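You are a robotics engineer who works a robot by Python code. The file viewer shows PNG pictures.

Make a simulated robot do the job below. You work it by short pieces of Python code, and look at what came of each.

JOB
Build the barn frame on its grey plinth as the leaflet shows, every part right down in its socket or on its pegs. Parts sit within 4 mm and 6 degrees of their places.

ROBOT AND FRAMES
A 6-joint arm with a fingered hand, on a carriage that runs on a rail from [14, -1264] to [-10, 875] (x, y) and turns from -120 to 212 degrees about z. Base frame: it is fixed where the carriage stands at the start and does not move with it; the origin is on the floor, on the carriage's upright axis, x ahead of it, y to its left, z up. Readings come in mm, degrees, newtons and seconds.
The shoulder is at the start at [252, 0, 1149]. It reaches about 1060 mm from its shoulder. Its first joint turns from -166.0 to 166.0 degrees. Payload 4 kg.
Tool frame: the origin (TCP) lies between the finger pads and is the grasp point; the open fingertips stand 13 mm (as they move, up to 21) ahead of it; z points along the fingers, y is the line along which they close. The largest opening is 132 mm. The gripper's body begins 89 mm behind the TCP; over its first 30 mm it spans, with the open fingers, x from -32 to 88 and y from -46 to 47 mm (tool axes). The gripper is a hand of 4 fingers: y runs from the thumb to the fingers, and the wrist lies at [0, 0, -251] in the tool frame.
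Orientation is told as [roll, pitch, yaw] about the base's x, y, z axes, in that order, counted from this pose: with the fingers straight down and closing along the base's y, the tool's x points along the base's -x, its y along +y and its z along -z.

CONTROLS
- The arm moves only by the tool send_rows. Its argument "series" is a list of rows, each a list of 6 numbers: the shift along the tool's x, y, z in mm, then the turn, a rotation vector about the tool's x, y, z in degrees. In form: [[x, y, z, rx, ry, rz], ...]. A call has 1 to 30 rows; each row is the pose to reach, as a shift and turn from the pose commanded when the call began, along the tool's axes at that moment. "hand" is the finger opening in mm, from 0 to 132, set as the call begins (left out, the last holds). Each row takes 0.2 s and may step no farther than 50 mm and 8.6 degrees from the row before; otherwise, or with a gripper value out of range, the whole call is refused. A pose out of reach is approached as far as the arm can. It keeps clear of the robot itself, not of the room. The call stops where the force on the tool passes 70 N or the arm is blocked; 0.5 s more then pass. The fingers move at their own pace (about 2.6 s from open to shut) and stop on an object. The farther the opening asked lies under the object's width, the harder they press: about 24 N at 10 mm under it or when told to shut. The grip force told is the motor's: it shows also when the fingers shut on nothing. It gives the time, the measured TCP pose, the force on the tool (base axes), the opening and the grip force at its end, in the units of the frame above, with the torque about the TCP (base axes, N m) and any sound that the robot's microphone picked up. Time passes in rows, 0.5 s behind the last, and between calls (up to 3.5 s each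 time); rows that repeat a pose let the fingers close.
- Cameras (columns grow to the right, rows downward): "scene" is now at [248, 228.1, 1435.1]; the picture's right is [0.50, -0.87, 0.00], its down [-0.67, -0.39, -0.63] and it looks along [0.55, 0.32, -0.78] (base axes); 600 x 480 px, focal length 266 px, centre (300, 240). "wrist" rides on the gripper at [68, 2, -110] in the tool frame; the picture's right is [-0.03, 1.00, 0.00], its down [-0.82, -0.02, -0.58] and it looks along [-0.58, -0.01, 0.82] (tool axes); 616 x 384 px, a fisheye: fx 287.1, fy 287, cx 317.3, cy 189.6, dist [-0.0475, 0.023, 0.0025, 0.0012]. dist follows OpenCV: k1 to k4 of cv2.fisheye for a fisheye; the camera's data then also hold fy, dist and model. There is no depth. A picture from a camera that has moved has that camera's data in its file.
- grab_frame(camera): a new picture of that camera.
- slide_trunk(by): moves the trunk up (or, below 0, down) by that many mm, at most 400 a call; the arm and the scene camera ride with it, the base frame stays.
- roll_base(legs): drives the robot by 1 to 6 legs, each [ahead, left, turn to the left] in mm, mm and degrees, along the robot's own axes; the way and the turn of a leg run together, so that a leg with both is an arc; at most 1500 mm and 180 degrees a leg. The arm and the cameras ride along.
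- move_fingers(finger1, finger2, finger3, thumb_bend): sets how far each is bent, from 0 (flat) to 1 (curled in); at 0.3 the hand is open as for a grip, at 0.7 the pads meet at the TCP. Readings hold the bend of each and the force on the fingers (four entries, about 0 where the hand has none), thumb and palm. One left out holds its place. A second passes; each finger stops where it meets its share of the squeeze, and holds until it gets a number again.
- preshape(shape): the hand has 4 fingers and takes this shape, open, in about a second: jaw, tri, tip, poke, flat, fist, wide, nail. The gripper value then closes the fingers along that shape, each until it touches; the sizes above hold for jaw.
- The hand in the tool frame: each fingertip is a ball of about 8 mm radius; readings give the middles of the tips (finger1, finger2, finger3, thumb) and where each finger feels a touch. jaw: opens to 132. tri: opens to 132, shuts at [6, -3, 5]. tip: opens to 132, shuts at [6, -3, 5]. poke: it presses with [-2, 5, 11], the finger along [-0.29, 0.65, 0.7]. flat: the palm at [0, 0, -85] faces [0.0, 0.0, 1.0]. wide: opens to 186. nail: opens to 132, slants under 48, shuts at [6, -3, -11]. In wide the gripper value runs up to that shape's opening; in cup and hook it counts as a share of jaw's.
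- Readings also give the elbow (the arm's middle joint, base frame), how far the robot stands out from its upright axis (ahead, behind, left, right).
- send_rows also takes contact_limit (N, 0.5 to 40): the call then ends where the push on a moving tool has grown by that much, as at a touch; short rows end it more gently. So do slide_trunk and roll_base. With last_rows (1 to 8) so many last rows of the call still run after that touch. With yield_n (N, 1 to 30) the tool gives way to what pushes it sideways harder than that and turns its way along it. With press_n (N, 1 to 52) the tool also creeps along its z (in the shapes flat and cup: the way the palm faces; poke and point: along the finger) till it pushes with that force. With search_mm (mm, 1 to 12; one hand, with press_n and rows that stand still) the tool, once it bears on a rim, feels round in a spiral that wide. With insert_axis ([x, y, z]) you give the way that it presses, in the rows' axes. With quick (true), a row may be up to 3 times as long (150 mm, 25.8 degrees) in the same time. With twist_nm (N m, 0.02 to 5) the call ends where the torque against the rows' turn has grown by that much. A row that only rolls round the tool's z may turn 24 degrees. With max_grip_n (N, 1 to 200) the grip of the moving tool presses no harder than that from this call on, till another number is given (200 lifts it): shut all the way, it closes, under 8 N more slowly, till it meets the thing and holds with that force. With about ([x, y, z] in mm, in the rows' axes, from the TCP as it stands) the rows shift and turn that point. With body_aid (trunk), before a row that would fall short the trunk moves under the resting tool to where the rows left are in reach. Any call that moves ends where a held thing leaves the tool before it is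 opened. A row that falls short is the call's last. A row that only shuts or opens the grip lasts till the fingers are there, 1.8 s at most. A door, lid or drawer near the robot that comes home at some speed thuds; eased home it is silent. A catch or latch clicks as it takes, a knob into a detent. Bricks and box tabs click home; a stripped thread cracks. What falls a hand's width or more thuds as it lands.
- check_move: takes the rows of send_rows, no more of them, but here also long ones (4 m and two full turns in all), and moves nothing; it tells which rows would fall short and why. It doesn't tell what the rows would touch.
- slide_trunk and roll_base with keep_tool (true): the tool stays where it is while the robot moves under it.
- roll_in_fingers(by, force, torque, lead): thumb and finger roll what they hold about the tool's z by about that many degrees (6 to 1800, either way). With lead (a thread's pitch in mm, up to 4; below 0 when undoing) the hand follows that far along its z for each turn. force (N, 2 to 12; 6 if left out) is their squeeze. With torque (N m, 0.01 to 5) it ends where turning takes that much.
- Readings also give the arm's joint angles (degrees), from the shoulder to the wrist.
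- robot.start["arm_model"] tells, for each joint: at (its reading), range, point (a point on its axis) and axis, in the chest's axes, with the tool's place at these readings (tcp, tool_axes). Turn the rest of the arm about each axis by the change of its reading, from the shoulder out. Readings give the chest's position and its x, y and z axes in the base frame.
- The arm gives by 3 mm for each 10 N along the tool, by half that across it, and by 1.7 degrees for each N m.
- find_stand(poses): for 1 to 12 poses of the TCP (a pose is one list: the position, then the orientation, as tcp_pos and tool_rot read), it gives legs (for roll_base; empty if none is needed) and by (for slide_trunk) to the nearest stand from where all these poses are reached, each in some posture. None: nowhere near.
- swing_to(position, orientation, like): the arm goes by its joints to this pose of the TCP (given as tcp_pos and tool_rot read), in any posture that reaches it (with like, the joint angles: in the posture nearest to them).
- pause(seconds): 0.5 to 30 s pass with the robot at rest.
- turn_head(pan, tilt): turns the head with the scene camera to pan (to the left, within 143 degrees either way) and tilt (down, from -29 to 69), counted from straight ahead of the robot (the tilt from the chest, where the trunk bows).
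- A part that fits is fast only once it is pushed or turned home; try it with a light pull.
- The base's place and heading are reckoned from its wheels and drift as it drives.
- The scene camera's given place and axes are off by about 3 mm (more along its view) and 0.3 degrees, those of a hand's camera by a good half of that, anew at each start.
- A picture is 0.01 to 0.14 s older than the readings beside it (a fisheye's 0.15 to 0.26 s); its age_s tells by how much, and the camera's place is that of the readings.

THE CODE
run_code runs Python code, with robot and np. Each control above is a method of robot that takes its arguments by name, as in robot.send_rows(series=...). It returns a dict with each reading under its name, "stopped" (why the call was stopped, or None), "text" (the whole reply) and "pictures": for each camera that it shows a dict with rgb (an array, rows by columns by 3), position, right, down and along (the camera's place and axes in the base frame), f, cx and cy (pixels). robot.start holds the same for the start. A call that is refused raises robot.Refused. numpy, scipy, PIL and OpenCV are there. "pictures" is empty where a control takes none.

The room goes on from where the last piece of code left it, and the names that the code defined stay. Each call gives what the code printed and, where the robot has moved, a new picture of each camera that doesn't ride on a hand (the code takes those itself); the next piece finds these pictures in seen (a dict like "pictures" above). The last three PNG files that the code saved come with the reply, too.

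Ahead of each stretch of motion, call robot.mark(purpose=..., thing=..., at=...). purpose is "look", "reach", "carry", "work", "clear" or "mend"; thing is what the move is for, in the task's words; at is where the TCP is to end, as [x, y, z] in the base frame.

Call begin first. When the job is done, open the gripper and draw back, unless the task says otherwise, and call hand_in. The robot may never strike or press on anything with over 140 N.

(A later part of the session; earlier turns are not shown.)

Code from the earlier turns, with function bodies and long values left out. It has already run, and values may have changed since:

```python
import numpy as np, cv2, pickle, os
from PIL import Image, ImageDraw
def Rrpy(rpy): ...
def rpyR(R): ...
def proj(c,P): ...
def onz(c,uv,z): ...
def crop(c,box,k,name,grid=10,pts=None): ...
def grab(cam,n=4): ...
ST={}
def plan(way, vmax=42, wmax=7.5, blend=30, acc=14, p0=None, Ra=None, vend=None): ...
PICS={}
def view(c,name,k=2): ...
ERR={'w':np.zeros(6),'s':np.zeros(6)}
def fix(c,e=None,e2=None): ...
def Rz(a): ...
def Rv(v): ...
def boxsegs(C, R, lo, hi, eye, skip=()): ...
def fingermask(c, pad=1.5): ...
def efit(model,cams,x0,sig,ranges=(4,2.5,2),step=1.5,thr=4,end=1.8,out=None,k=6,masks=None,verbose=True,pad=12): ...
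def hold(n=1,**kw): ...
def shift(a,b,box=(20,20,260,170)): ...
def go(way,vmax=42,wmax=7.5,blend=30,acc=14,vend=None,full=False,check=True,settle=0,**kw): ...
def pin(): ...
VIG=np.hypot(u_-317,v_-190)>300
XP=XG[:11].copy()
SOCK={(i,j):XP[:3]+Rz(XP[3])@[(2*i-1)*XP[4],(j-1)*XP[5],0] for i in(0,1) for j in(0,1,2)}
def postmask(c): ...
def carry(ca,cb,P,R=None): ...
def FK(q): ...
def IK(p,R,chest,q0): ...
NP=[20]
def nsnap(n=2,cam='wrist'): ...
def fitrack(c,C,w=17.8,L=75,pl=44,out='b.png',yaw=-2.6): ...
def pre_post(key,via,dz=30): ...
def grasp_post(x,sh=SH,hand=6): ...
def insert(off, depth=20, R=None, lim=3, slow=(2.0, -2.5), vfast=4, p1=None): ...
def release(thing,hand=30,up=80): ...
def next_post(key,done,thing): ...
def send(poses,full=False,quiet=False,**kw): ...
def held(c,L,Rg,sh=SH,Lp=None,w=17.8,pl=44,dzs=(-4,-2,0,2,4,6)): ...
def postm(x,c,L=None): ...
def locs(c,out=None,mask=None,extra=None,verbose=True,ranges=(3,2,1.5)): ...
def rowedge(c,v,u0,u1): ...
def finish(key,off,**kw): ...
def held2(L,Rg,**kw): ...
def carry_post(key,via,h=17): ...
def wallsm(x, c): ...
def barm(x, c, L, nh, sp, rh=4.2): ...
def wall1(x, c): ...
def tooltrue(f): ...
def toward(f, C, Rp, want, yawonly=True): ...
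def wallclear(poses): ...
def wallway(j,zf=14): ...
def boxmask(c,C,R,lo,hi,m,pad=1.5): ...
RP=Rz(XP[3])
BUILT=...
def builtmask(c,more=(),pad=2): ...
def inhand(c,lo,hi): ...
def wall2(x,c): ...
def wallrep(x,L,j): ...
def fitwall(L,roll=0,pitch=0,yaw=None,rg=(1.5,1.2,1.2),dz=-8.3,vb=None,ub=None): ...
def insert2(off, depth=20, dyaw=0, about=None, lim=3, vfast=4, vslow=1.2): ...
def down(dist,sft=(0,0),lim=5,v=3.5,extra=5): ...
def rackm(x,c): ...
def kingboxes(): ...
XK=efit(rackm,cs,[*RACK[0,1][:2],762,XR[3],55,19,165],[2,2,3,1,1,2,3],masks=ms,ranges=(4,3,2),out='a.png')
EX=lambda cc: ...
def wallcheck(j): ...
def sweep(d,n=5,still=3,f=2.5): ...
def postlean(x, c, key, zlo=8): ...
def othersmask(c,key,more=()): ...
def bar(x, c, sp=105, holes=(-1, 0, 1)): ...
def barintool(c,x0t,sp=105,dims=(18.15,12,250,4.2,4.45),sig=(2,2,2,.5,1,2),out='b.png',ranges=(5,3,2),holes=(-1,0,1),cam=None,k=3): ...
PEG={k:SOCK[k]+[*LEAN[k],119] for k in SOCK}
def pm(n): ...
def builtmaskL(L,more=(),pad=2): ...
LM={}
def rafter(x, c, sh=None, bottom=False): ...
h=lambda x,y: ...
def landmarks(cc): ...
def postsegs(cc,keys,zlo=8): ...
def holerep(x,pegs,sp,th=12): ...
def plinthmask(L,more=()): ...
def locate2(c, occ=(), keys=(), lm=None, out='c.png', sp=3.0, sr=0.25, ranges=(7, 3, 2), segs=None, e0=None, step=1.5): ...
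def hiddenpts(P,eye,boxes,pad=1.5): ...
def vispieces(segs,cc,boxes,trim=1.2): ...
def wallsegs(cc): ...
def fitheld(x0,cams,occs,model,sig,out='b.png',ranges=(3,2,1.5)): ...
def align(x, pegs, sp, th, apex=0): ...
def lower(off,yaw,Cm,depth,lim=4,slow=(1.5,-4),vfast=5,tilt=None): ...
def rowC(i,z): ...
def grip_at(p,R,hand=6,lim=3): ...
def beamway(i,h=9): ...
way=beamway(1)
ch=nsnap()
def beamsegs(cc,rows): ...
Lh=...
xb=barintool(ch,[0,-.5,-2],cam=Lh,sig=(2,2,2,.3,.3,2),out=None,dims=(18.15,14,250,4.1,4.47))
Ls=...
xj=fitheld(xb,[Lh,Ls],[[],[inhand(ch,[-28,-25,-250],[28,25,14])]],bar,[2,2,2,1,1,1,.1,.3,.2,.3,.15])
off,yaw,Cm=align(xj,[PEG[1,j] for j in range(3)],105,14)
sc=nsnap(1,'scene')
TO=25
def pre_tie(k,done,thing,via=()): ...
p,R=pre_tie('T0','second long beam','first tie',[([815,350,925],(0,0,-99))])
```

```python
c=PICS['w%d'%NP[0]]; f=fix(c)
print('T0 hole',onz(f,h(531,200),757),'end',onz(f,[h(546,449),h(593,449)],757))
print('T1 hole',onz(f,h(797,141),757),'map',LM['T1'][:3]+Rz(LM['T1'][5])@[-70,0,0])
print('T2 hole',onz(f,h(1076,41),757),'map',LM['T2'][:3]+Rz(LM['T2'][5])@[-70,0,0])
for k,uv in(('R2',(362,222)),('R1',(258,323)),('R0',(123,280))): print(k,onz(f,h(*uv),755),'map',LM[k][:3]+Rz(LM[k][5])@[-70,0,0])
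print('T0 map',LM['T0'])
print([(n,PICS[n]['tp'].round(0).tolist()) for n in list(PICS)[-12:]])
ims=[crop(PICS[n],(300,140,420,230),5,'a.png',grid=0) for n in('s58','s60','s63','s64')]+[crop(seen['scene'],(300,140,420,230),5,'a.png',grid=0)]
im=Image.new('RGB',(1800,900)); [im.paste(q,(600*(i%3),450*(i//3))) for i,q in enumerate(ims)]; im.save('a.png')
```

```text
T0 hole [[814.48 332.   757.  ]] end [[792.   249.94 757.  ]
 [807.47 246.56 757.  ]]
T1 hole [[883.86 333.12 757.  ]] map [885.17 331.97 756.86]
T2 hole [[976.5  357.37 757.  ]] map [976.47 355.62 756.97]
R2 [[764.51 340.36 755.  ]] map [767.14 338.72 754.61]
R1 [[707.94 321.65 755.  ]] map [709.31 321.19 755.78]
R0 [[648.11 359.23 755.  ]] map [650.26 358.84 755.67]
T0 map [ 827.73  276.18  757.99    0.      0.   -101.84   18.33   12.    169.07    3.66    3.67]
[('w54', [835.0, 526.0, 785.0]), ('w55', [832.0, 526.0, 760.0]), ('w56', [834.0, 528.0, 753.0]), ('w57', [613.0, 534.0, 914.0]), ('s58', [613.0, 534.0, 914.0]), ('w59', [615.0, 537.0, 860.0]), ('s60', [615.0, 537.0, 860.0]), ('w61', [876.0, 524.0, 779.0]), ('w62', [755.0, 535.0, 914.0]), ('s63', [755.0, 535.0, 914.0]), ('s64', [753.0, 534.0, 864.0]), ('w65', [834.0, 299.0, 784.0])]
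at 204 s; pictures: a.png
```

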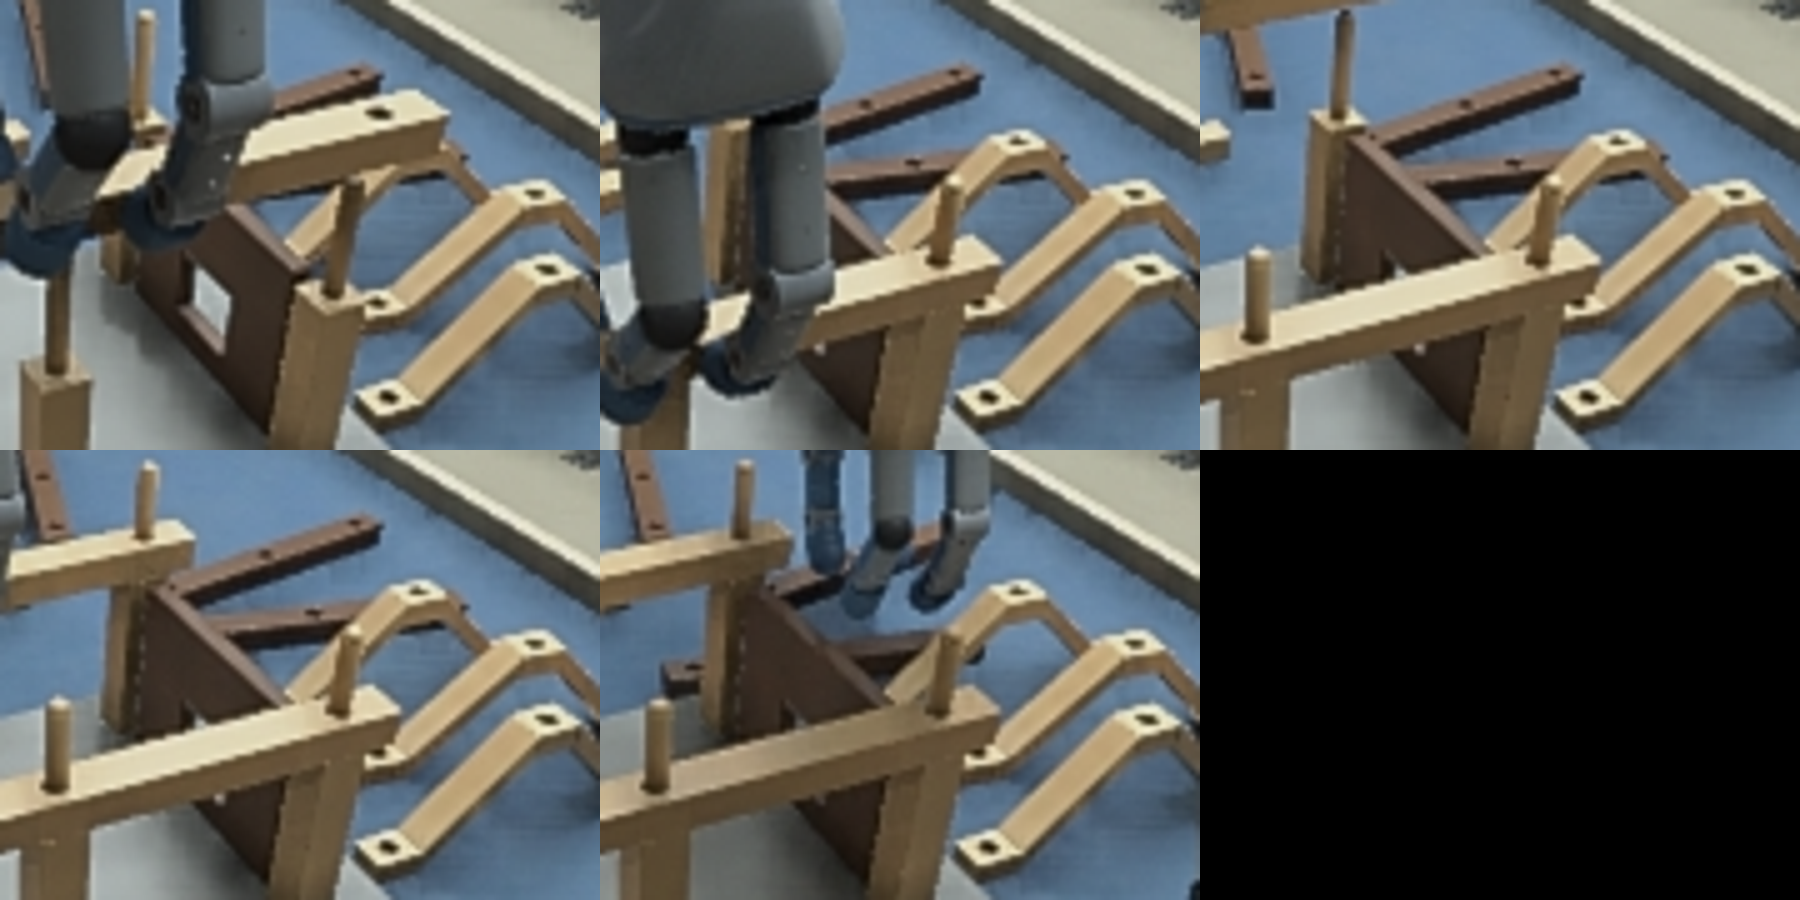

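```python
x=efit(lambda x,c:bar(x,c,70),[f],[814.5,332,757,0,0,-100,18.1,14,170,4.2,4.4],[3,3,2,.1,.1,2,.1,.1,.5,.3,.4],ranges=(6,3,2),out='b.png',k=3)
TOk=12
p,R=toward(f,x[:3],Rv(x[3:6]),[-TOk,0,-.5]); print(p,p-ST['p'],rpyR(R))
def handpts(p,R,opening):
    # rough outline of the fingers and palm as balls
    y=opening/2+8; out=[]
    J=np.array([[y,5],[np.interp(y,[8,24,74],[27,39.5,72]),-13],[np.interp(y,[8,24,74],[43,49.5,59]),-43],[30,-88]])
    for sx in(-18,18):
        for sy in(-1,1):
            for a,b in zip(J[:-1],J[1:]):
                for u in np.linspace(0,1,6): q=a+(b-a)*u; out.append([sx,sy*q[0],q[1],8 if a is J[0] and u==0 else 9.5])
    for sx in(-22,0,22):
        for sy in(-40,-20,0,20,40): out.append([sx,sy,-98,12])
    out+=[[72,0,-110,20]]
    o=np.array(out,float); return p+o[:,:3]@R.T,o[:,3]
def rafterboxes(x):
    C=x[:3];R=Rv(x[3:6]); a=np.degrees(np.arctan2(45,48)); o=[(C,R,[-11,-9,35],[11,9,45])]
    for s in(-1,1): o+=[(C+R@[s*70,0,0],R,[-11,-9,-12],[11,9,0]),(C+R@[s*35,0,22.5],R@Rv([0,s*a,0]),[-33,-9,-10],[33,9,0])]
    return o
def clearance(p,R,opening,boxes):
    P,r=handpts(p,R,opening); best=(1e9,None)
    for i,(C,Rb,lo,hi) in enumerate(boxes):
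        q=(P-C)@Rb; d=np.linalg.norm(np.maximum(np.maximum(np.array(lo)-q,q-np.array(hi)),0),axis=1)-r
        if d.min()<best[0]: best=(round(float(d.min()),1),i,P[d.argmin()].round(0).tolist())
    return best
PL=[(XP[:3],RP,[-95,-140,-32],[95,140,0])]
for o in(0,12,25):
    pp,RR=toward(f,x[:3],Rv(x[3:6]),[-o,0,-.5]); print(o,[clearance(pp+[1.5,-1,0],RR,26,b) for b in(rafterboxes(LM['R2']),PL,BUILT)])
print('now',clearance(ST['p']+[1.5,-1,0],ST['R'],26,rafterboxes(LM['R2'])))
```

```text
fit [ 814.44  331.69  757.46   -0.01   -0.01 -100.73   18.02   14.    170.24    4.2     4.38] +- [0.11 0.14 0.42 0.1  0.1  0.03 0.06 0.1  0.45 0.3  0.05] n 219 med 0.09 inl 1.00
[816.49 342.17 756.88] [-17.6   42.82 -26.66] [   0.03   -0.07 -100.65]
0 [(-4.7, 2, [779.0, 318.0, 766.0]), (30.8, 0, [780.0, 354.0, 776.0]), (41.7, 15, [780.0, 359.0, 855.0])]
12 [(2.2, 2, [785.0, 329.0, 763.0]), (19.1, 0, [783.0, 366.0, 776.0]), (31.5, 15, [783.0, 370.0, 855.0])]
25 [(3.8, 1, [787.0, 342.0, 763.0]), (6.9, 0, [785.0, 379.0, 776.0]), (21.8, 15, [785.0, 383.0, 855.0])]
now (12.8, 2, [793.0, 289.0, 803.0])
at 204 s; pictures: b.png
```

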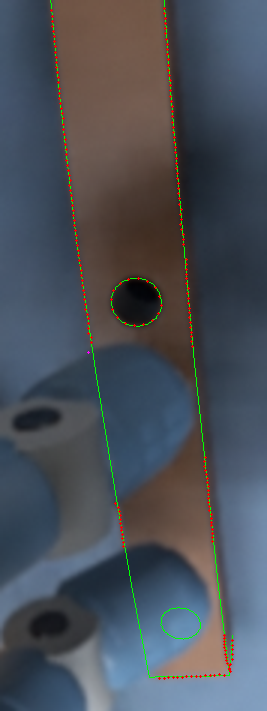

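```python
TOk=22
p,R=toward(f,x[:3],Rv(x[3:6]),[-TOk,0,-.5])
way=[(p+[6,-18,27],R),(p+[0,0,22],R)]
print(min(clearance(q+[1.5,-1,0],Q,25,rafterboxes(LM['R2'])+PL+BUILT)[0] for q,Q in plan(way,vmax=8)))
robot.mark(purpose='reach',thing='first tie',at=p.tolist())
r=go(way,vmax=20,acc=9,vend=7,blend=15,settle=2,hand=23)
c=nsnap(); view(c,'a.png'); f=fix(c)
x=efit(lambda x,c:bar(x,c,70),[f],x,[3,3,2,.1,.1,2,.1,.1,.5,.3,.4],ranges=(6,3,2),out='b.png',k=3)
p,R=toward(f,x[:3],Rv(x[3:6]),[-TOk,0,-.5]); print(p,p-ST['p'],rpyR(R))
```

```text
13.0
t 205.2 stop: None | p [817.3, 353.8, 780.1] rot [-0.1, -0.3, -100.8] | F [0.1, 0.3, -0.1] T [-0.01, 0.02, -0.02] | gap 21.1 grip 0.0
    mean force: [-0.1, -0.14, -0.26] / joints allow a turn about the tool's z of: [180.0, -160.0]
fit [ 810.27  331.19  758.42    0.01    0.   -101.16   17.82   14.    170.24    5.36    4.62] +- [0.06 0.27 0.3  0.1  0.1  0.02 0.05 0.1  0.5  0.18 0.22] n 305 med 0.14 inl 0.97
[815.44 352.23 758.26] [ -2.46  -0.55 -21.13] [  -0.01   -0.09 -101.03]
at 205 s; pictures: scene, a.png, b.png
```

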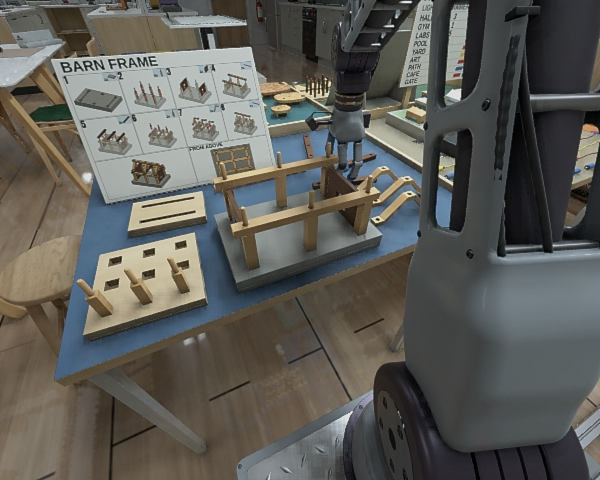

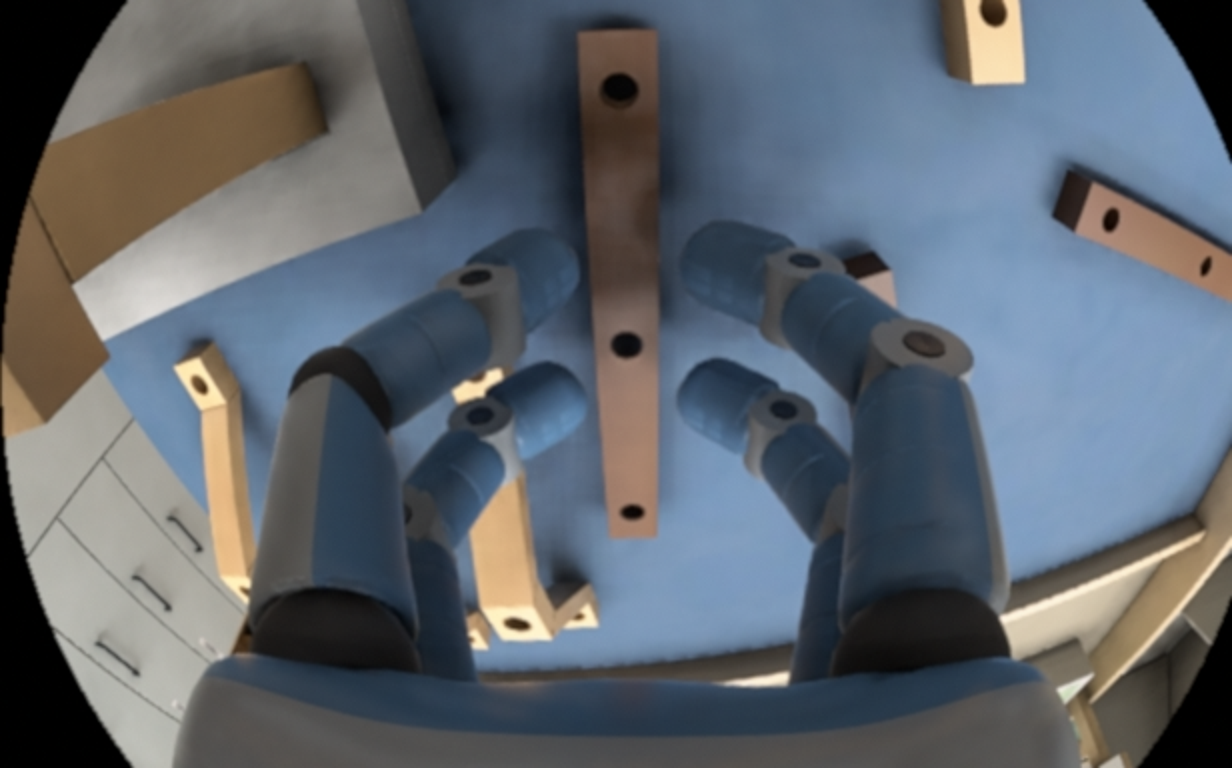

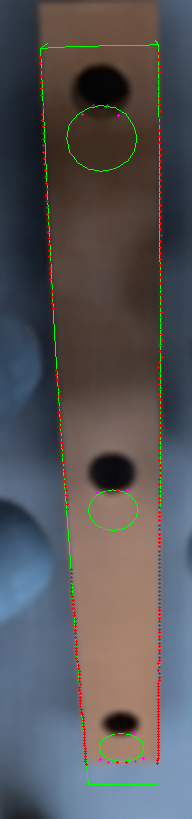

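```python
H=onz(f,[h(619,89),h(626,344),h(631,512)],757); print(H)
x0=np.r_[H[1],0,0,-101.1,18.1,14,170,4.3,4.4]
x=efit(lambda x,c:bar(x,c,70),[f],x0,[3,3,2,.1,.1,2,.1,.1,.5,.3,.4],ranges=(4,3,2),out='b.png',k=3)
c2=grab('wrist',1); print(shift(c,c2,(285,10,335,120)))
p,R=toward(f,x[:3],Rv(x[3:6]),[-14,0,-.5]); print(p,p-ST['p'],rpyR(R))
print([clearance(p+[2.5,-1,0],R,23,b) for b in(rafterboxes(LM['R2']),PL,BUILT)])
L=locate2(c,keys=[(1,0)],lm=landmarks); print(tooltrue(L)[0]-ST['p'])
```

```text
[[825.37 407.75 757.  ]
 [811.6  339.04 757.  ]
 [797.69 270.16 757.  ]]
fit [ 811.69  338.53  757.04    0.04    0.04 -101.17   17.99   14.    170.13    4.34    4.3 ] +- [0.02 0.08 0.16 0.09 0.09 0.02 0.04 0.1  0.18 0.05 0.05] n 399 med 0.13 inl 1.00
[0.01 0.  ]
[815.3  351.73 756.94] [ -2.59  -1.06 -22.45] [  -0.01   -0.09 -101.03]
[(2.9, 1, [786.0, 339.0, 763.0]), (9.7, 0, [784.0, 376.0, 776.0]), (22.9, 15, [783.0, 380.0, 855.0])]
fit [ 3.73 -0.68 -0.13 -0.05 -0.37 -0.1 ] +- [0.05 0.03 0.02 0.01 0.01 0.01] n 889 med 0.21 inl 0.79
   correction [ 3.78 -0.18 -0.28] [ 0.02  0.36 -0.14]
[ 2.    0.44 -0.69]
at 205 s; pictures: b.png, c.png
```

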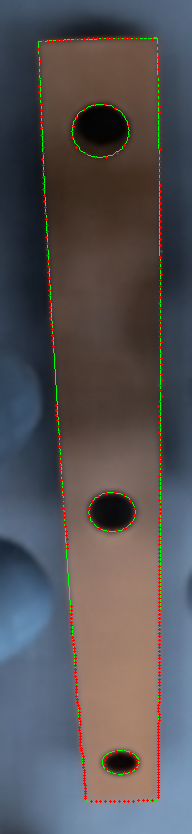

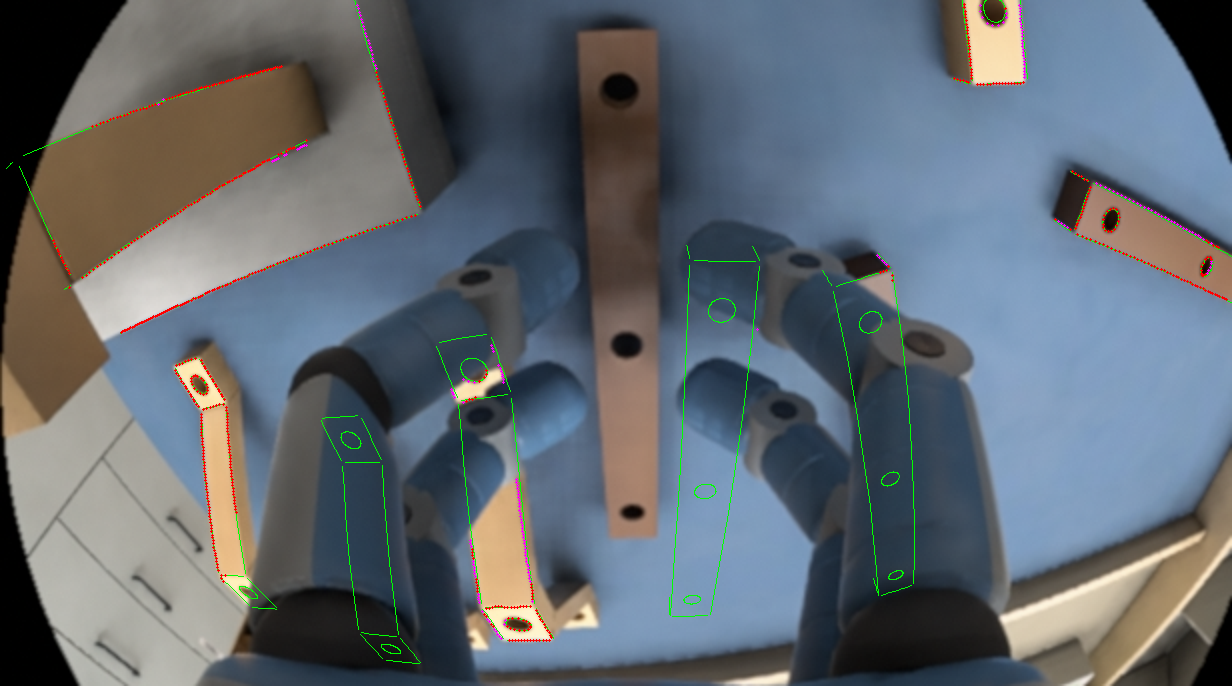

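```python
grip_at(p,R); del LM['T0']
def carry_tie(j,to,thing,via=(),h=10):
    p=ST['p']; zt=894.25+h+14-1; OB=(0,0,XP[3]); Cc=(PEG[0,j]+PEG[1,j])/2; T=np.r_[Cc[:2]-[to+1,0],zt]
    robot.mark(purpose='carry',thing=thing,at=(T-[0,0,h+30]).tolist())
    r=go([(p+[0,0,40],None)]+(list(via) or [(np.r_[p[:2],zt+10],None)])+[(T+[0,0,10],OB),(T,OB)],vmax=36,acc=8,vend=6,blend=22,settle=2,full=True)
    return meas_tie(j,to)
def meas_tie(j,to):
    global Lh,Ls,xj,ch
    ch=nsnap(); sc=nsnap(3,'scene'); hb=inhand(ch,[-85-to,-9,-2],[85-to,9,14])
    Lh=locate2(ch,[hb],keys=list(SOCK),lm=lambda cc:beamsegs(cc,(0,1))+(rackm(XK,cc) if j==2 else [s for s in landmarks(cc) if s[2][1]=='R'] if j==0 else []),ranges=(6,3,2))
    xb=barintool(ch,[-to,-.5,-1],sp=70,cam=Lh,sig=(2,2,2,.5,.5,2),out=None,dims=(18.05,14,170.1,4.35,4.35),ranges=(7,4,2.5,2)); align(xb,[PEG[i,j] for i in(0,1)],70,14)
    Ls=locate2(sc,[hb,inhand(ch,[-30,-62,-250],[30,62,14])],keys=list(SOCK),out='a.png',sp=4,sr=.4,ranges=(2.5,2,1.5),e0=ERR['s2'],step=1); Ls['skip']=()
    xj=fitheld(xb,[Lh,Ls],[[],[inhand(ch,[-28,-25,-250],[28,25,14]),inhand(ch,[-28,-60,-250],[28,60,-12])]],lambda x,c:bar(x,c,70),[2,2,2,1,1,1,.1,.3,.2,.3,.15])
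    return align(xj,[PEG[i,j] for i in(0,1)],70,14)
off,yaw,Cm=carry_tie(0,14,'first tie')
```

```text
t 206.8 stop: None | p [814.9, 352.6, 756.8] rot [-0.1, -0.3, -101.3] | F [-0.1, -0.8, 0.7] T [0.01, -0.03, 0.01] | gap 21.1 grip 0.1
    joints allow a turn about the tool's z of: [180.0, -160.0]
t 207.7 stop: None | p [815.0, 352.6, 756.9] rot [-0.1, -0.3, -101.3] | F [0.0, -0.4, 0.2] T [0.0, -0.02, 0.02] | gap 12.7 grip 16.5
   ff [13.9, 13.8, 13.4, 0.0, 14.4, 0.0] tips [[18.1, 14.8, 4.9], [-17.9, 14.5, 5.2], [-17.3, -14.2, 4.3], [18.0, -12.6, 3.9]] bend [0.66, 0.67, 0.67, 0.66]
    mean force: [-0.02, -0.09, 0.46] / touch: [[19.1, 10.1, 5.3], [-17.2, 9.1, 5.3], [-19.0, -8.1, 4.3], [18.2, -8.7, 4.8]] / joints allow a turn about the tool's z of: [180.0, -160.0]
t 212.9 stop: None | p [670.0, 430.2, 917.1] rot [-0.1, 0.0, -0.5] | F [-0.5, -0.1, -0.5] T [-0.02, 0.01, -0.01] | gap 12.8 grip 16.7
   ff [15.2, 15.1, 14.7, 0.0, 15.7, 0.1] tips [[18.1, 14.8, 4.9], [-17.9, 14.5, 5.2], [-17.3, -14.2, 4.3], [18.0, -12.6, 3.9]] bend [0.66, 0.67, 0.67, 0.66]
    mean force: [-0.11, 0.32, -0.55] / touch: [[17.9, 9.8, 4.8], [-17.9, 8.4, 5.1], [-18.2, -9.1, 4.6], [17.8, -8.0, 4.5]] / joints allow a turn about the tool's z of: [270.0, -60.0]
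    arrival error [-0.43  0.23 -0.15] [-0.1   0.   -0.03]
fit [ 0.25  1.99  0.46  0.16 -0.02  0.07] +- [0.08 0.07 0.04 0.02 0.01 0.01] n 1603 med 0.21 inl 0.86
   correction [1.89 0.18 0.78] [ 0.02  0.16 -0.07]
fit [682.9  429.41 918.28   0.1    0.44  -1.52  17.83  14.   170.19   4.45   4.31] +- [0.06 0.01 0.13 0.44 0.07 0.01 0.03 0.1  0.12 0.04 0.06] n 358 med 0.13 inl 0.92
bar in tool [-12.76  -0.57  -2.09] rot vs tool [ 0.05  0.38 -0.94]
offset [-2.64 -0.54  9.5 ] yaw 1.22 each [[-2.3, 0.9, 10.6], [-2.9, -2.0, 9.5]]
fit [ 2.19 -4.34  1.49 -0.12 -0.29  0.07] +- [0.29 0.38 0.18 0.04 0.03 0.03] n 844 med 0.14 inl 0.94
   correction [ 2.79 -3.67  2.14] [0.27 0.01 0.16]
fit [682.87 429.39 918.23   0.36   0.39  -1.51  17.81  13.61 170.18   4.51   4.31] +- [0.04 0.01 0.07 0.52 0.04 0.01 0.02 0.17 0.09 0.03 0.06] n 584 med 0.12 inl 0.92
offset [-2.65 -0.49  9.51] yaw 1.21 each [[-2.3, 1.0, 10.5], [-3.0, -2.0, 9.5]]
at 213 s; pictures: scene, c.png, a.png, b.png
```

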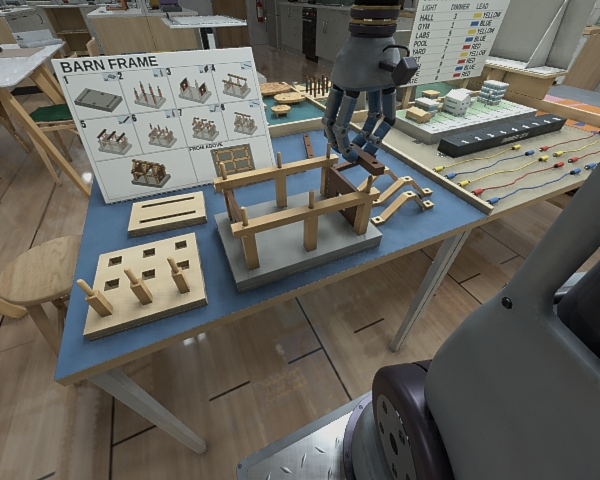

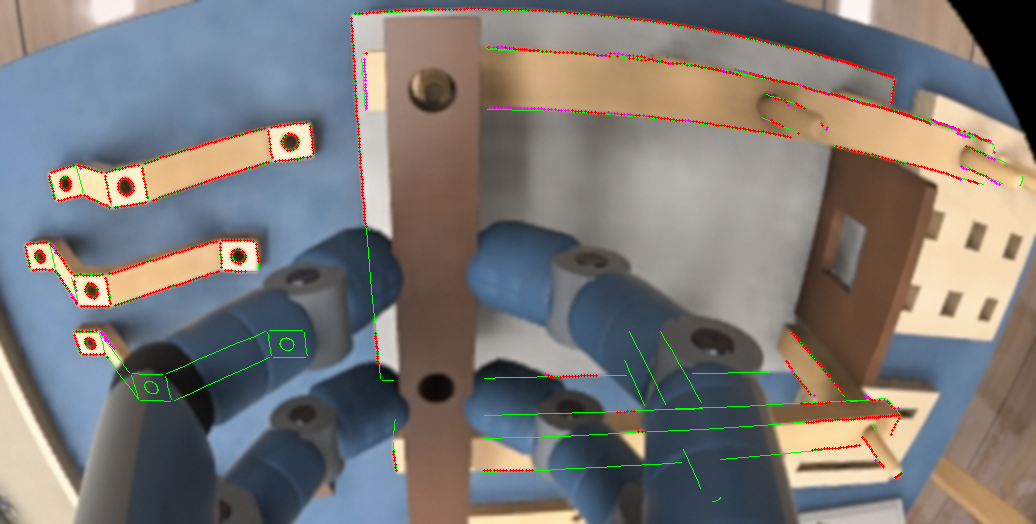

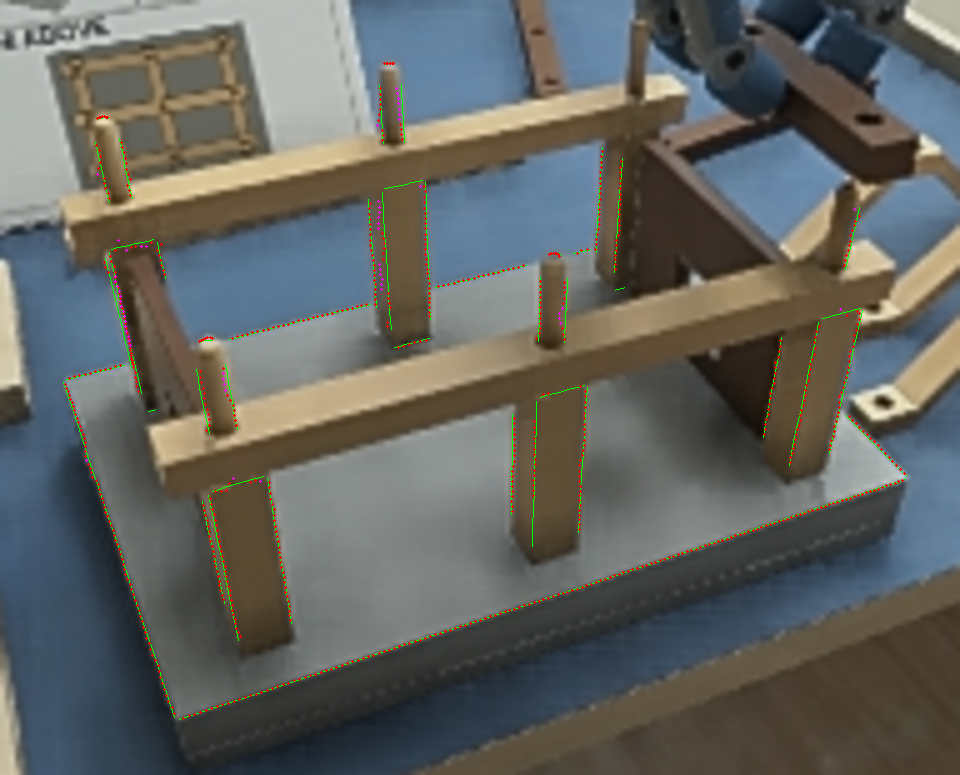

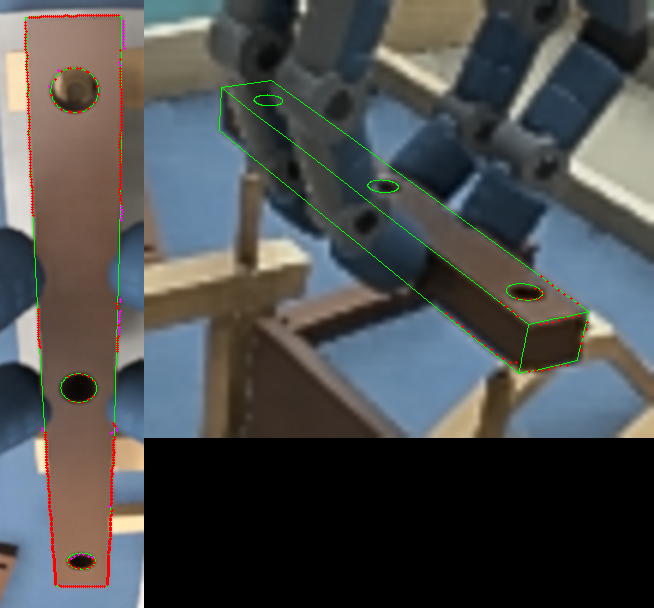

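```python
def framem(x,cc):
    # each long beam: dx, dy, dyaw ; posts lean with it
    o=[]
    for i in(0,1):
        d=x[3*i:3*i+3]; C=rowC(i,864.25)+[d[0],d[1],0]; R=Rz(XP[3]+d[2])
        o+=[(a,b,'P%d'%i+n) for a,b,n in boxsegs(C,R,[-9.05,-125,-14],[9.05,125,0],cc['position'])]
        for j in range(3):
            o+=[(a,b,(n[0] if n[0]=='c' else 'p')+str((i,j))+n) for a,b,n in postlean([*x[6+6*i+2*j:8+6*i+2*j],XP[3]],cc,(i,j))]
    return o
def fitframe(cams,occs,x0=None,out='a.png'):
    x0=np.zeros(18) if x0 is None else x0; ms=[]
    vis={}
    for ci,(cc,oc) in enumerate(zip(cams,occs)):
        cc['ci']=ci; ms.append((fingermask(cc)|VIG) if cc.get('model') else np.zeros((480,600),bool))
        base={s[2]:s for s in framem(x0,cc)}; vis[ci]=[]
        for A,B,n in vispieces(list(base.values()),cc,list(BUILT)+list(oc)):
            n0=n.split('#')[0]; a,b,_=base[n0]; L2=(b-a)@(b-a); vis[ci].append((n0,(A-a)@(b-a)/L2,(B-a)@(b-a)/L2,n))
    def mod(x,cc):
        d={s[2]:s for s in framem(x,cc)}
        return [(d[n0][0]+(d[n0][1]-d[n0][0])*u,d[n0][0]+(d[n0][1]-d[n0][0])*v,n) for n0,u,v,n in vis[cc['ci']] if n0 in d]
    return efit(mod,cams,x0,[1.5,1.5,.5]*2+[1.]*12,masks=ms,out=out,ranges=(3,2),end=.7,thr=3)
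hb=inhand(ch,[-99,-9,-2],[71,9,14])
Lp=locate2(ch,[hb],lm=lambda cc:[s for s in landmarks(cc) if s[2][1]=='R']+rackm(XK,cc),out=None)
XF=fitframe([Lp,Ls],[[hb],[hb,inhand(ch,[-30,-62,-250],[30,62,14])]])
print(XF[6:].reshape(6,2))
xb=barintool(ch,[-13,-.5,-2],sp=70,cam=Lp,sig=(2,2,2,.5,.5,2),out=None,dims=(17.9,14,170.1,4.45,4.35))
crop(ch,(295,30,335,72),20,'b.png',pts=proj(Lp,[PEG[0,0],SOCK[0,0]+[*XF[6:8],119]]))
```

```text
fit [ 0.32  0.67  0.03 -0.13 -0.03  0.08] +- [0.08 0.18 0.07 0.04 0.01 0.01] n 1021 med 0.10 inl 0.98
   correction [0.57 0.3  0.36] [ 0.01 -0.13 -0.08]
fit [-0.45  0.66 -0.31 -0.26 -0.23 -0.09 -0.44 -0.23 -0.34 -0.06 -0.59 -0.12 -0.2  -0.36 -3.25  1.76 -0.17 -0.52] +- [0.02 0.06 0.02 0.05 0.09 0.03 0.68 0.61 0.09 0.15 0.08 0.14 0.89 0.59 0.62 0.29 0.15 0.15] n 1700 med 0.23 inl 0.88
[[-0.44 -0.23]
 [-0.34 -0.06]
 [-0.59 -0.12]
 [-0.2  -0.36]
 [-3.25  1.76]
 [-0.17 -0.52]]
fit [682.13 429.48 918.35   0.1    0.18  -1.54  17.81  14.   170.14   4.45   4.3 ] +- [0.06 0.01 0.13 0.44 0.07 0.01 0.03 0.1  0.12 0.04 0.06] n 362 med 0.13 inl 0.93
bar in tool [-12.74  -0.57  -2.17] rot vs tool [ 0.06  0.41 -0.94]
at 213 s; pictures: a.png, b.png
```

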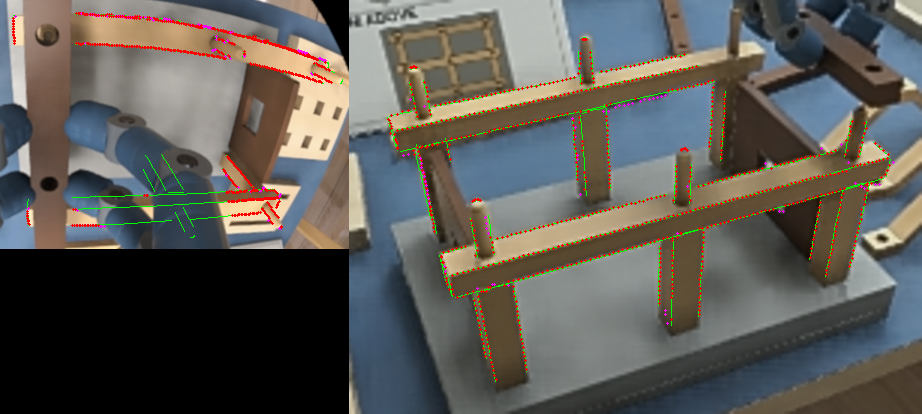

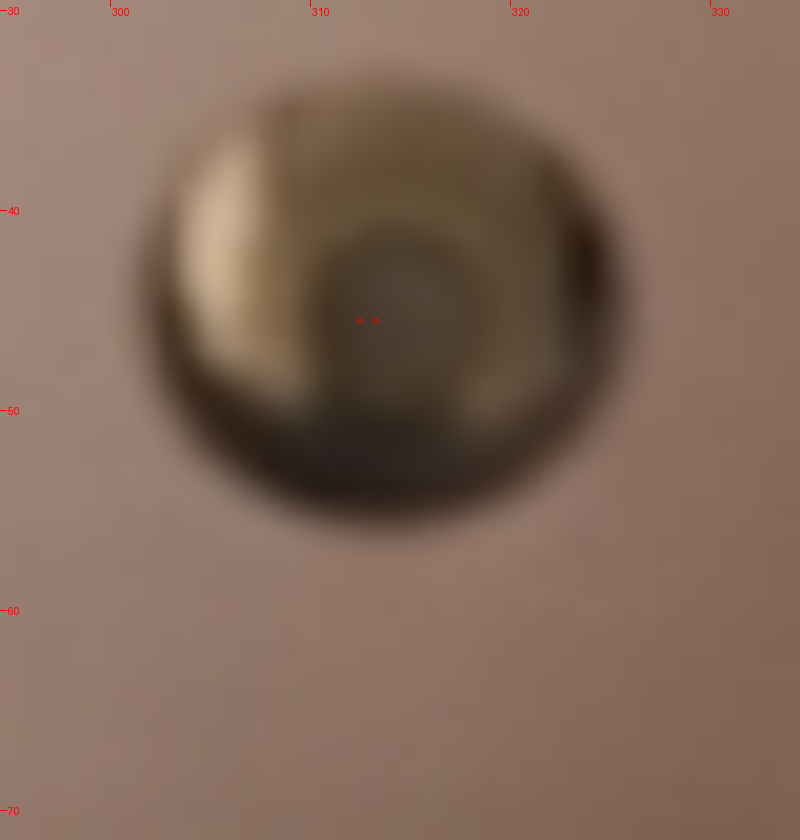

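```python
LEAN={(0,0):(-.6,.4),(0,1):(-.35,.1),(0,2):(-.4,0),(1,0):(-.3,-.3),(1,1):(-.3,-.3),(1,2):(-.2,-.5)}
PEG={k:SOCK[k]+[*LEAN[k],119] for k in SOCK}
off,yaw,Cm=align(xb,[PEG[i,0] for i in(0,1)],70,14)
d=lower(off,yaw,Cm,30)
sc=nsnap(1,'scene'); crop(sc,(195,110,400,290),6,'b.png',grid=0)
```

```text
offset [-3.02 -0.92  9.89] yaw 0.78 each [[-2.9, 0.0, 10.3], [-3.2, -1.9, 9.9]]
t 216.9 stop: stopped in row 17: the force on the tool changed by as much as was asked; the commanded pose now lies on the row's line, as far along as the tool got | p [672.7, 430.7, 876.5] rot [0.0, -0.1, 0.3] | F [-0.2, -0.2, 0.1] T [0.0, -0.02, 0.01] | gap 13.8 grip 17.0
   ff [16.2, 15.9, 15.3, 0.1, 17.1, 0.1] tips [[17.7, 14.0, 5.6], [-17.9, 14.5, 5.2], [-17.3, -14.2, 4.3], [18.0, -12.6, 3.9]] bend [0.66, 0.67, 0.67, 0.66]
    touch: [[18.3, 9.7, 4.5], [-18.2, 9.8, 5.2], [-19.3, -8.7, 4.4], [18.0, -8.3, 4.6]] / joints allow a turn about the tool's z of: [270.0, -60.0] / stopped in row 17: the force on the tool changed by as much as was asked; the commanded pose now lies on the row's line, as far along as the tool got
depth reached 30.7 of 30.0
at 217 s; pictures: scene, b.png
```

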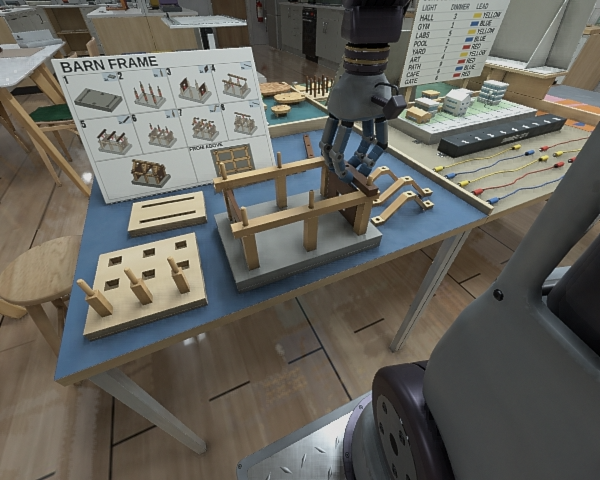

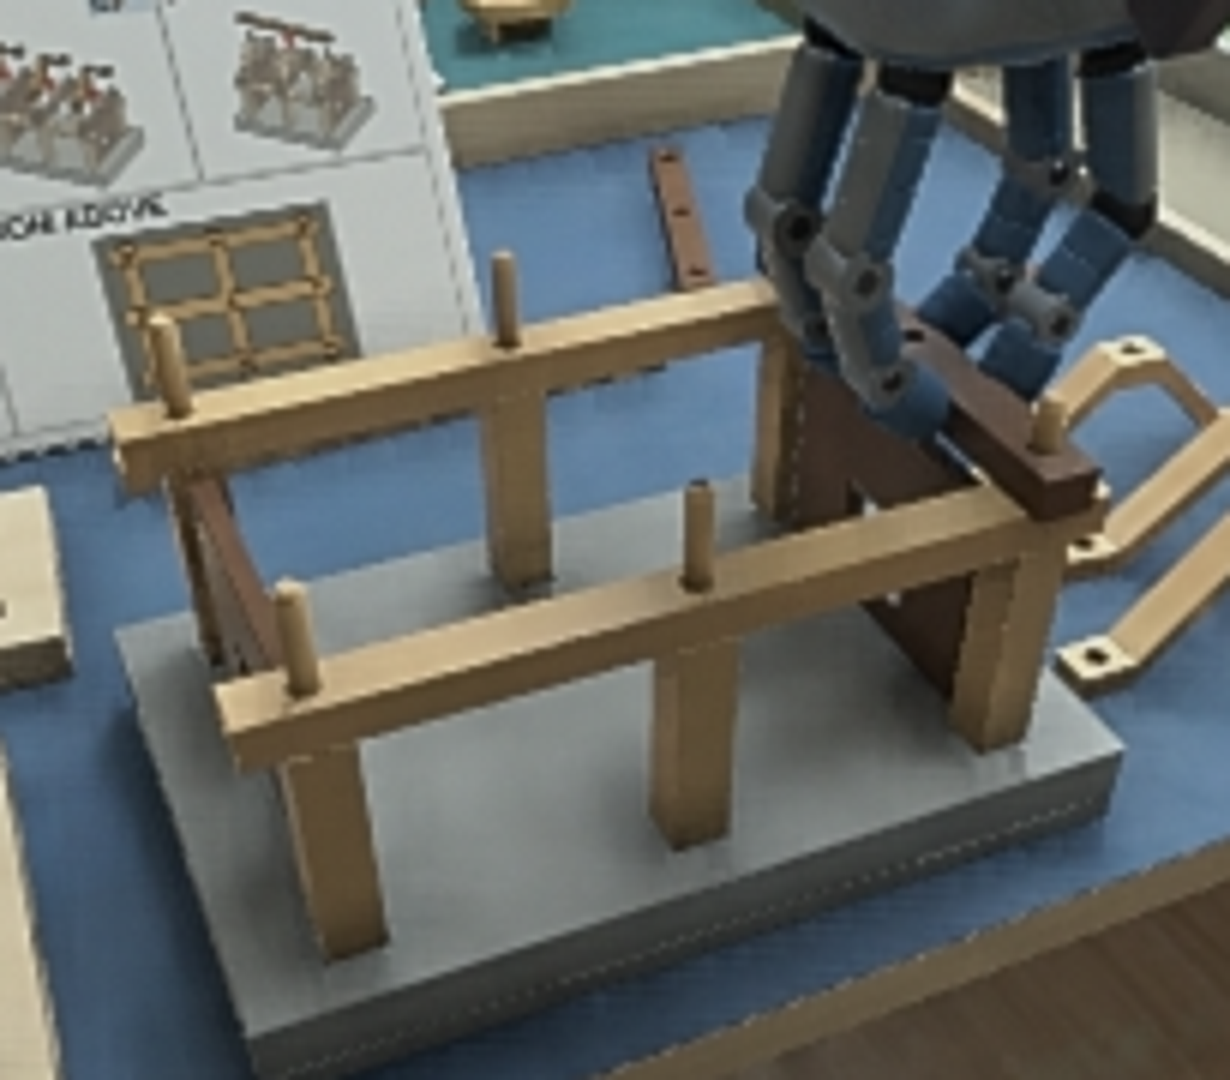

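```python
def colC(j,z): return np.r_[XP[:2]+(RP@[0,(j-1)*105,0])[:2],z]
BUILT.append((colC(0,864.25),RP,[-85,-9,0],[85,9,14]))
TO=14
p,R=pre_tie('T1','first tie','second tie',[([820,330,922],(0,0,-60))])
```

```text
t 222.2 stop: None | p [894.5, 276.1, 782.0] rot [0.3, 0.2, -80.9] | F [-0.2, 1.0, 0.6] T [0.0, 0.02, -0.03] | gap 27.6 grip 0.0
    mean force: [-0.31, -0.06, -0.22] / joints allow a turn about the tool's z of: [200.0, -140.0]
    arrival error [ 2.02 -0.57 -1.  ] [ 0.24 -0.26  0.05]
fit [895.26 264.57 757.3    0.08   0.1  -81.13  17.89  14.   169.88   4.36   4.26] +- [0.02 0.07 0.16 0.09 0.09 0.02 0.03 0.1  0.17 0.05 0.05] n 420 med 0.14 inl 0.99
[ -1.24   0.26 -25.81] [  0.06   0.06 -81.11]
at 222 s; pictures: scene, a.png, b.png
```

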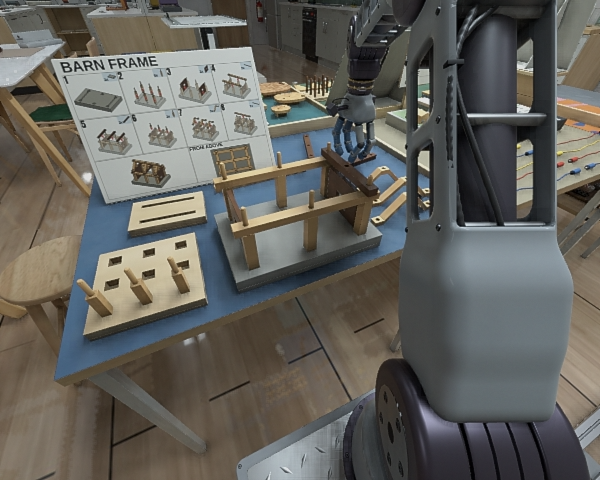

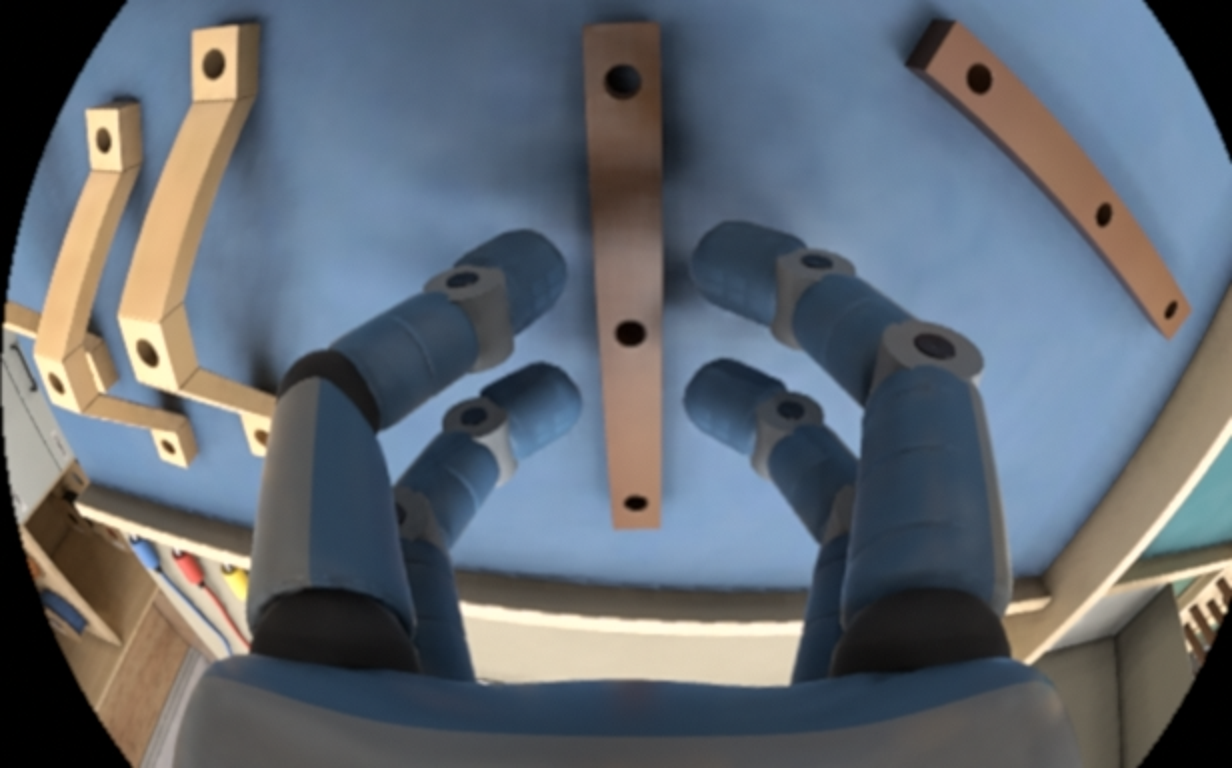

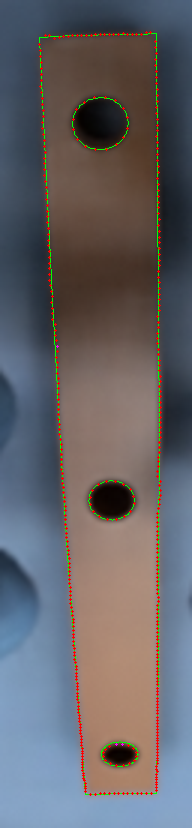

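```python
def beamsegs(cc,rows):
    return [(a,b,'P%d'%i+n) for i in rows for a,b,n in boxsegs(rowC(i,864.25)+[XF[3*i],XF[3*i+1],0],Rz(XP[3]+XF[3*i+2]),[-9.05,-125,-14],[9.05,125,0],cc['position'])]
def meas_tie(j,to):
    global Lh,Ls,xj,ch
    ch=nsnap(); sc=nsnap(3,'scene'); hb=inhand(ch,[-85-to,-9,-2],[85-to,9,14])
    Lh=locate2(ch,[hb],keys=list(SOCK),lm=lambda cc:beamsegs(cc,(0,1))+rackm(XK,cc)+[s for s in landmarks(cc) if s[2][1]=='R'],ranges=(6,3,2))
    xb=barintool(ch,[-to,-.5,-1],sp=70,cam=Lh,sig=(2,2,2,.5,.5,2),out=None,dims=(17.9,14,170.1,4.45,4.3),ranges=(7,4,2.5,2)); align(xb,[PEG[i,j] for i in(0,1)],70,14)
    Ls=locate2(sc,[hb,inhand(ch,[-30,-62,-250],[30,62,14])],keys=list(SOCK),out=None,sp=4,sr=.4,ranges=(2.5,2,1.5),e0=ERR['s2'],step=1); Ls['skip']=()
    xj=fitheld(xb,[Lh,Ls],[[],[inhand(ch,[-28,-25,-250],[28,25,14]),inhand(ch,[-28,-60,-250],[28,60,-12])]],lambda x,c:bar(x,c,70),[2,2,2,1,1,1,.1,.3,.2,.3,.15])
    crop(ch,(295,25,335,67),12,'a.png',pts=proj(Lh,[PEG[0,j]]))
    return align(xj,[PEG[i,j] for i in(0,1)],70,14)
grip_at(p,R); del LM['T1']
off,yaw,Cm=carry_tie(1,14,'second tie',via=[([860,320,927],(0,0,-55))])
```

```text
t 223.9 stop: None | p [892.2, 277.5, 757.6] rot [0.2, 0.2, -80.9] | F [-0.4, -0.1, 0.0] T [0.03, 0.02, 0.03] | gap 27.6 grip 0.0
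    joints allow a turn about the tool's z of: [200.0, -140.0]
t 225.2 stop: None | p [892.2, 277.5, 757.6] rot [0.3, 0.2, -80.9] | F [-0.5, 0.2, -1.2] T [-0.02, -0.01, -0.04] | gap 15.3 grip 23.0
   ff [19.3, 19.0, 18.2, 0.0, 20.2, 0.0] tips [[18.4, 14.1, 4.1], [-18.1, 13.7, 3.2], [-18.0, -14.3, 3.8], [18.8, -12.9, 4.8]] bend [0.67, 0.67, 0.67, 0.66]
    mean force: [-0.26, -0.13, 0.28] / touch: [[17.7, 9.5, 5.4], [-18.0, 8.7, 4.2], [-17.7, -9.8, 4.0], [18.1, -8.8, 4.2]] / joints allow a turn about the tool's z of: [200.0, -140.0]
t 229.6 stop: None | p [671.0, 534.6, 918.3] rot [-0.1, 0.4, -0.4] | F [-0.8, -0.3, -0.4] T [0.01, -0.01, 0.02] | gap 15.0 grip 21.4
   ff [19.4, 19.3, 18.4, 0.1, 20.3, 0.0] tips [[18.4, 14.1, 4.1], [-18.1, 13.7, 3.2], [-18.0, -14.3, 3.8], [18.8, -12.9, 4.8]] bend [0.67, 0.67, 0.67, 0.66]
    mean force: [-0.12, 0.02, -0.79] / touch: [[18.3, 8.9, 4.6], [-18.2, 9.0, 3.9], [-17.6, -9.3, 4.1], [18.4, -9.7, 4.2]] / joints allow a turn about the tool's z of: [260.0, -80.0]
    arrival error [-0.09 -0.69  1.05] [-0.1   0.4   0.07]
fit [ 0.67 -1.32 -0.65 -0.13 -0.09  0.12] +- [0.1  0.05 0.03 0.01 0.01 0.01] n 1742 med 0.17 inl 0.88
   correction [-1.43  0.72 -0.23] [-0.01 -0.13 -0.14]
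fit [684.8  535.05 917.85  -0.23  -0.23  -1.04  17.83  14.   169.95   4.45   4.33] +- [0.06 0.01 0.13 0.45 0.08 0.01 0.03 0.1  0.12 0.04 0.06] n 358 med 0.14 inl 0.97
bar in tool [-13.59  -0.42  -0.46] rot vs tool [-0.24 -0.36 -0.52]
offset [-1.24 -0.3   9.32] yaw 0.41 each [[-1.2, 0.2, 9.3], [-1.2, -0.8, 9.9]]
fit [ 1.75 -3.63  2.55 -0.04 -0.25  0.05] +- [0.29 0.39 0.19 0.05 0.04 0.02] n 769 med 0.14 inl 0.94
   correction [ 3.24 -3.39  0.89] [ 0.21 -0.05  0.15]
fit [684.78 535.06 917.84  -1.24  -0.24  -1.04  17.82  13.51 169.91   4.43   4.34] +- [0.05 0.01 0.08 0.55 0.05 0.01 0.02 0.17 0.11 0.04 0.06] n 590 med 0.15 inl 0.97
offset [-1.26 -0.54  9.29] yaw 0.4 each [[-1.3, -0.0, 9.3], [-1.3, -1.0, 9.9]]
at 230 s; pictures: scene, c.png, b.png, a.png
```

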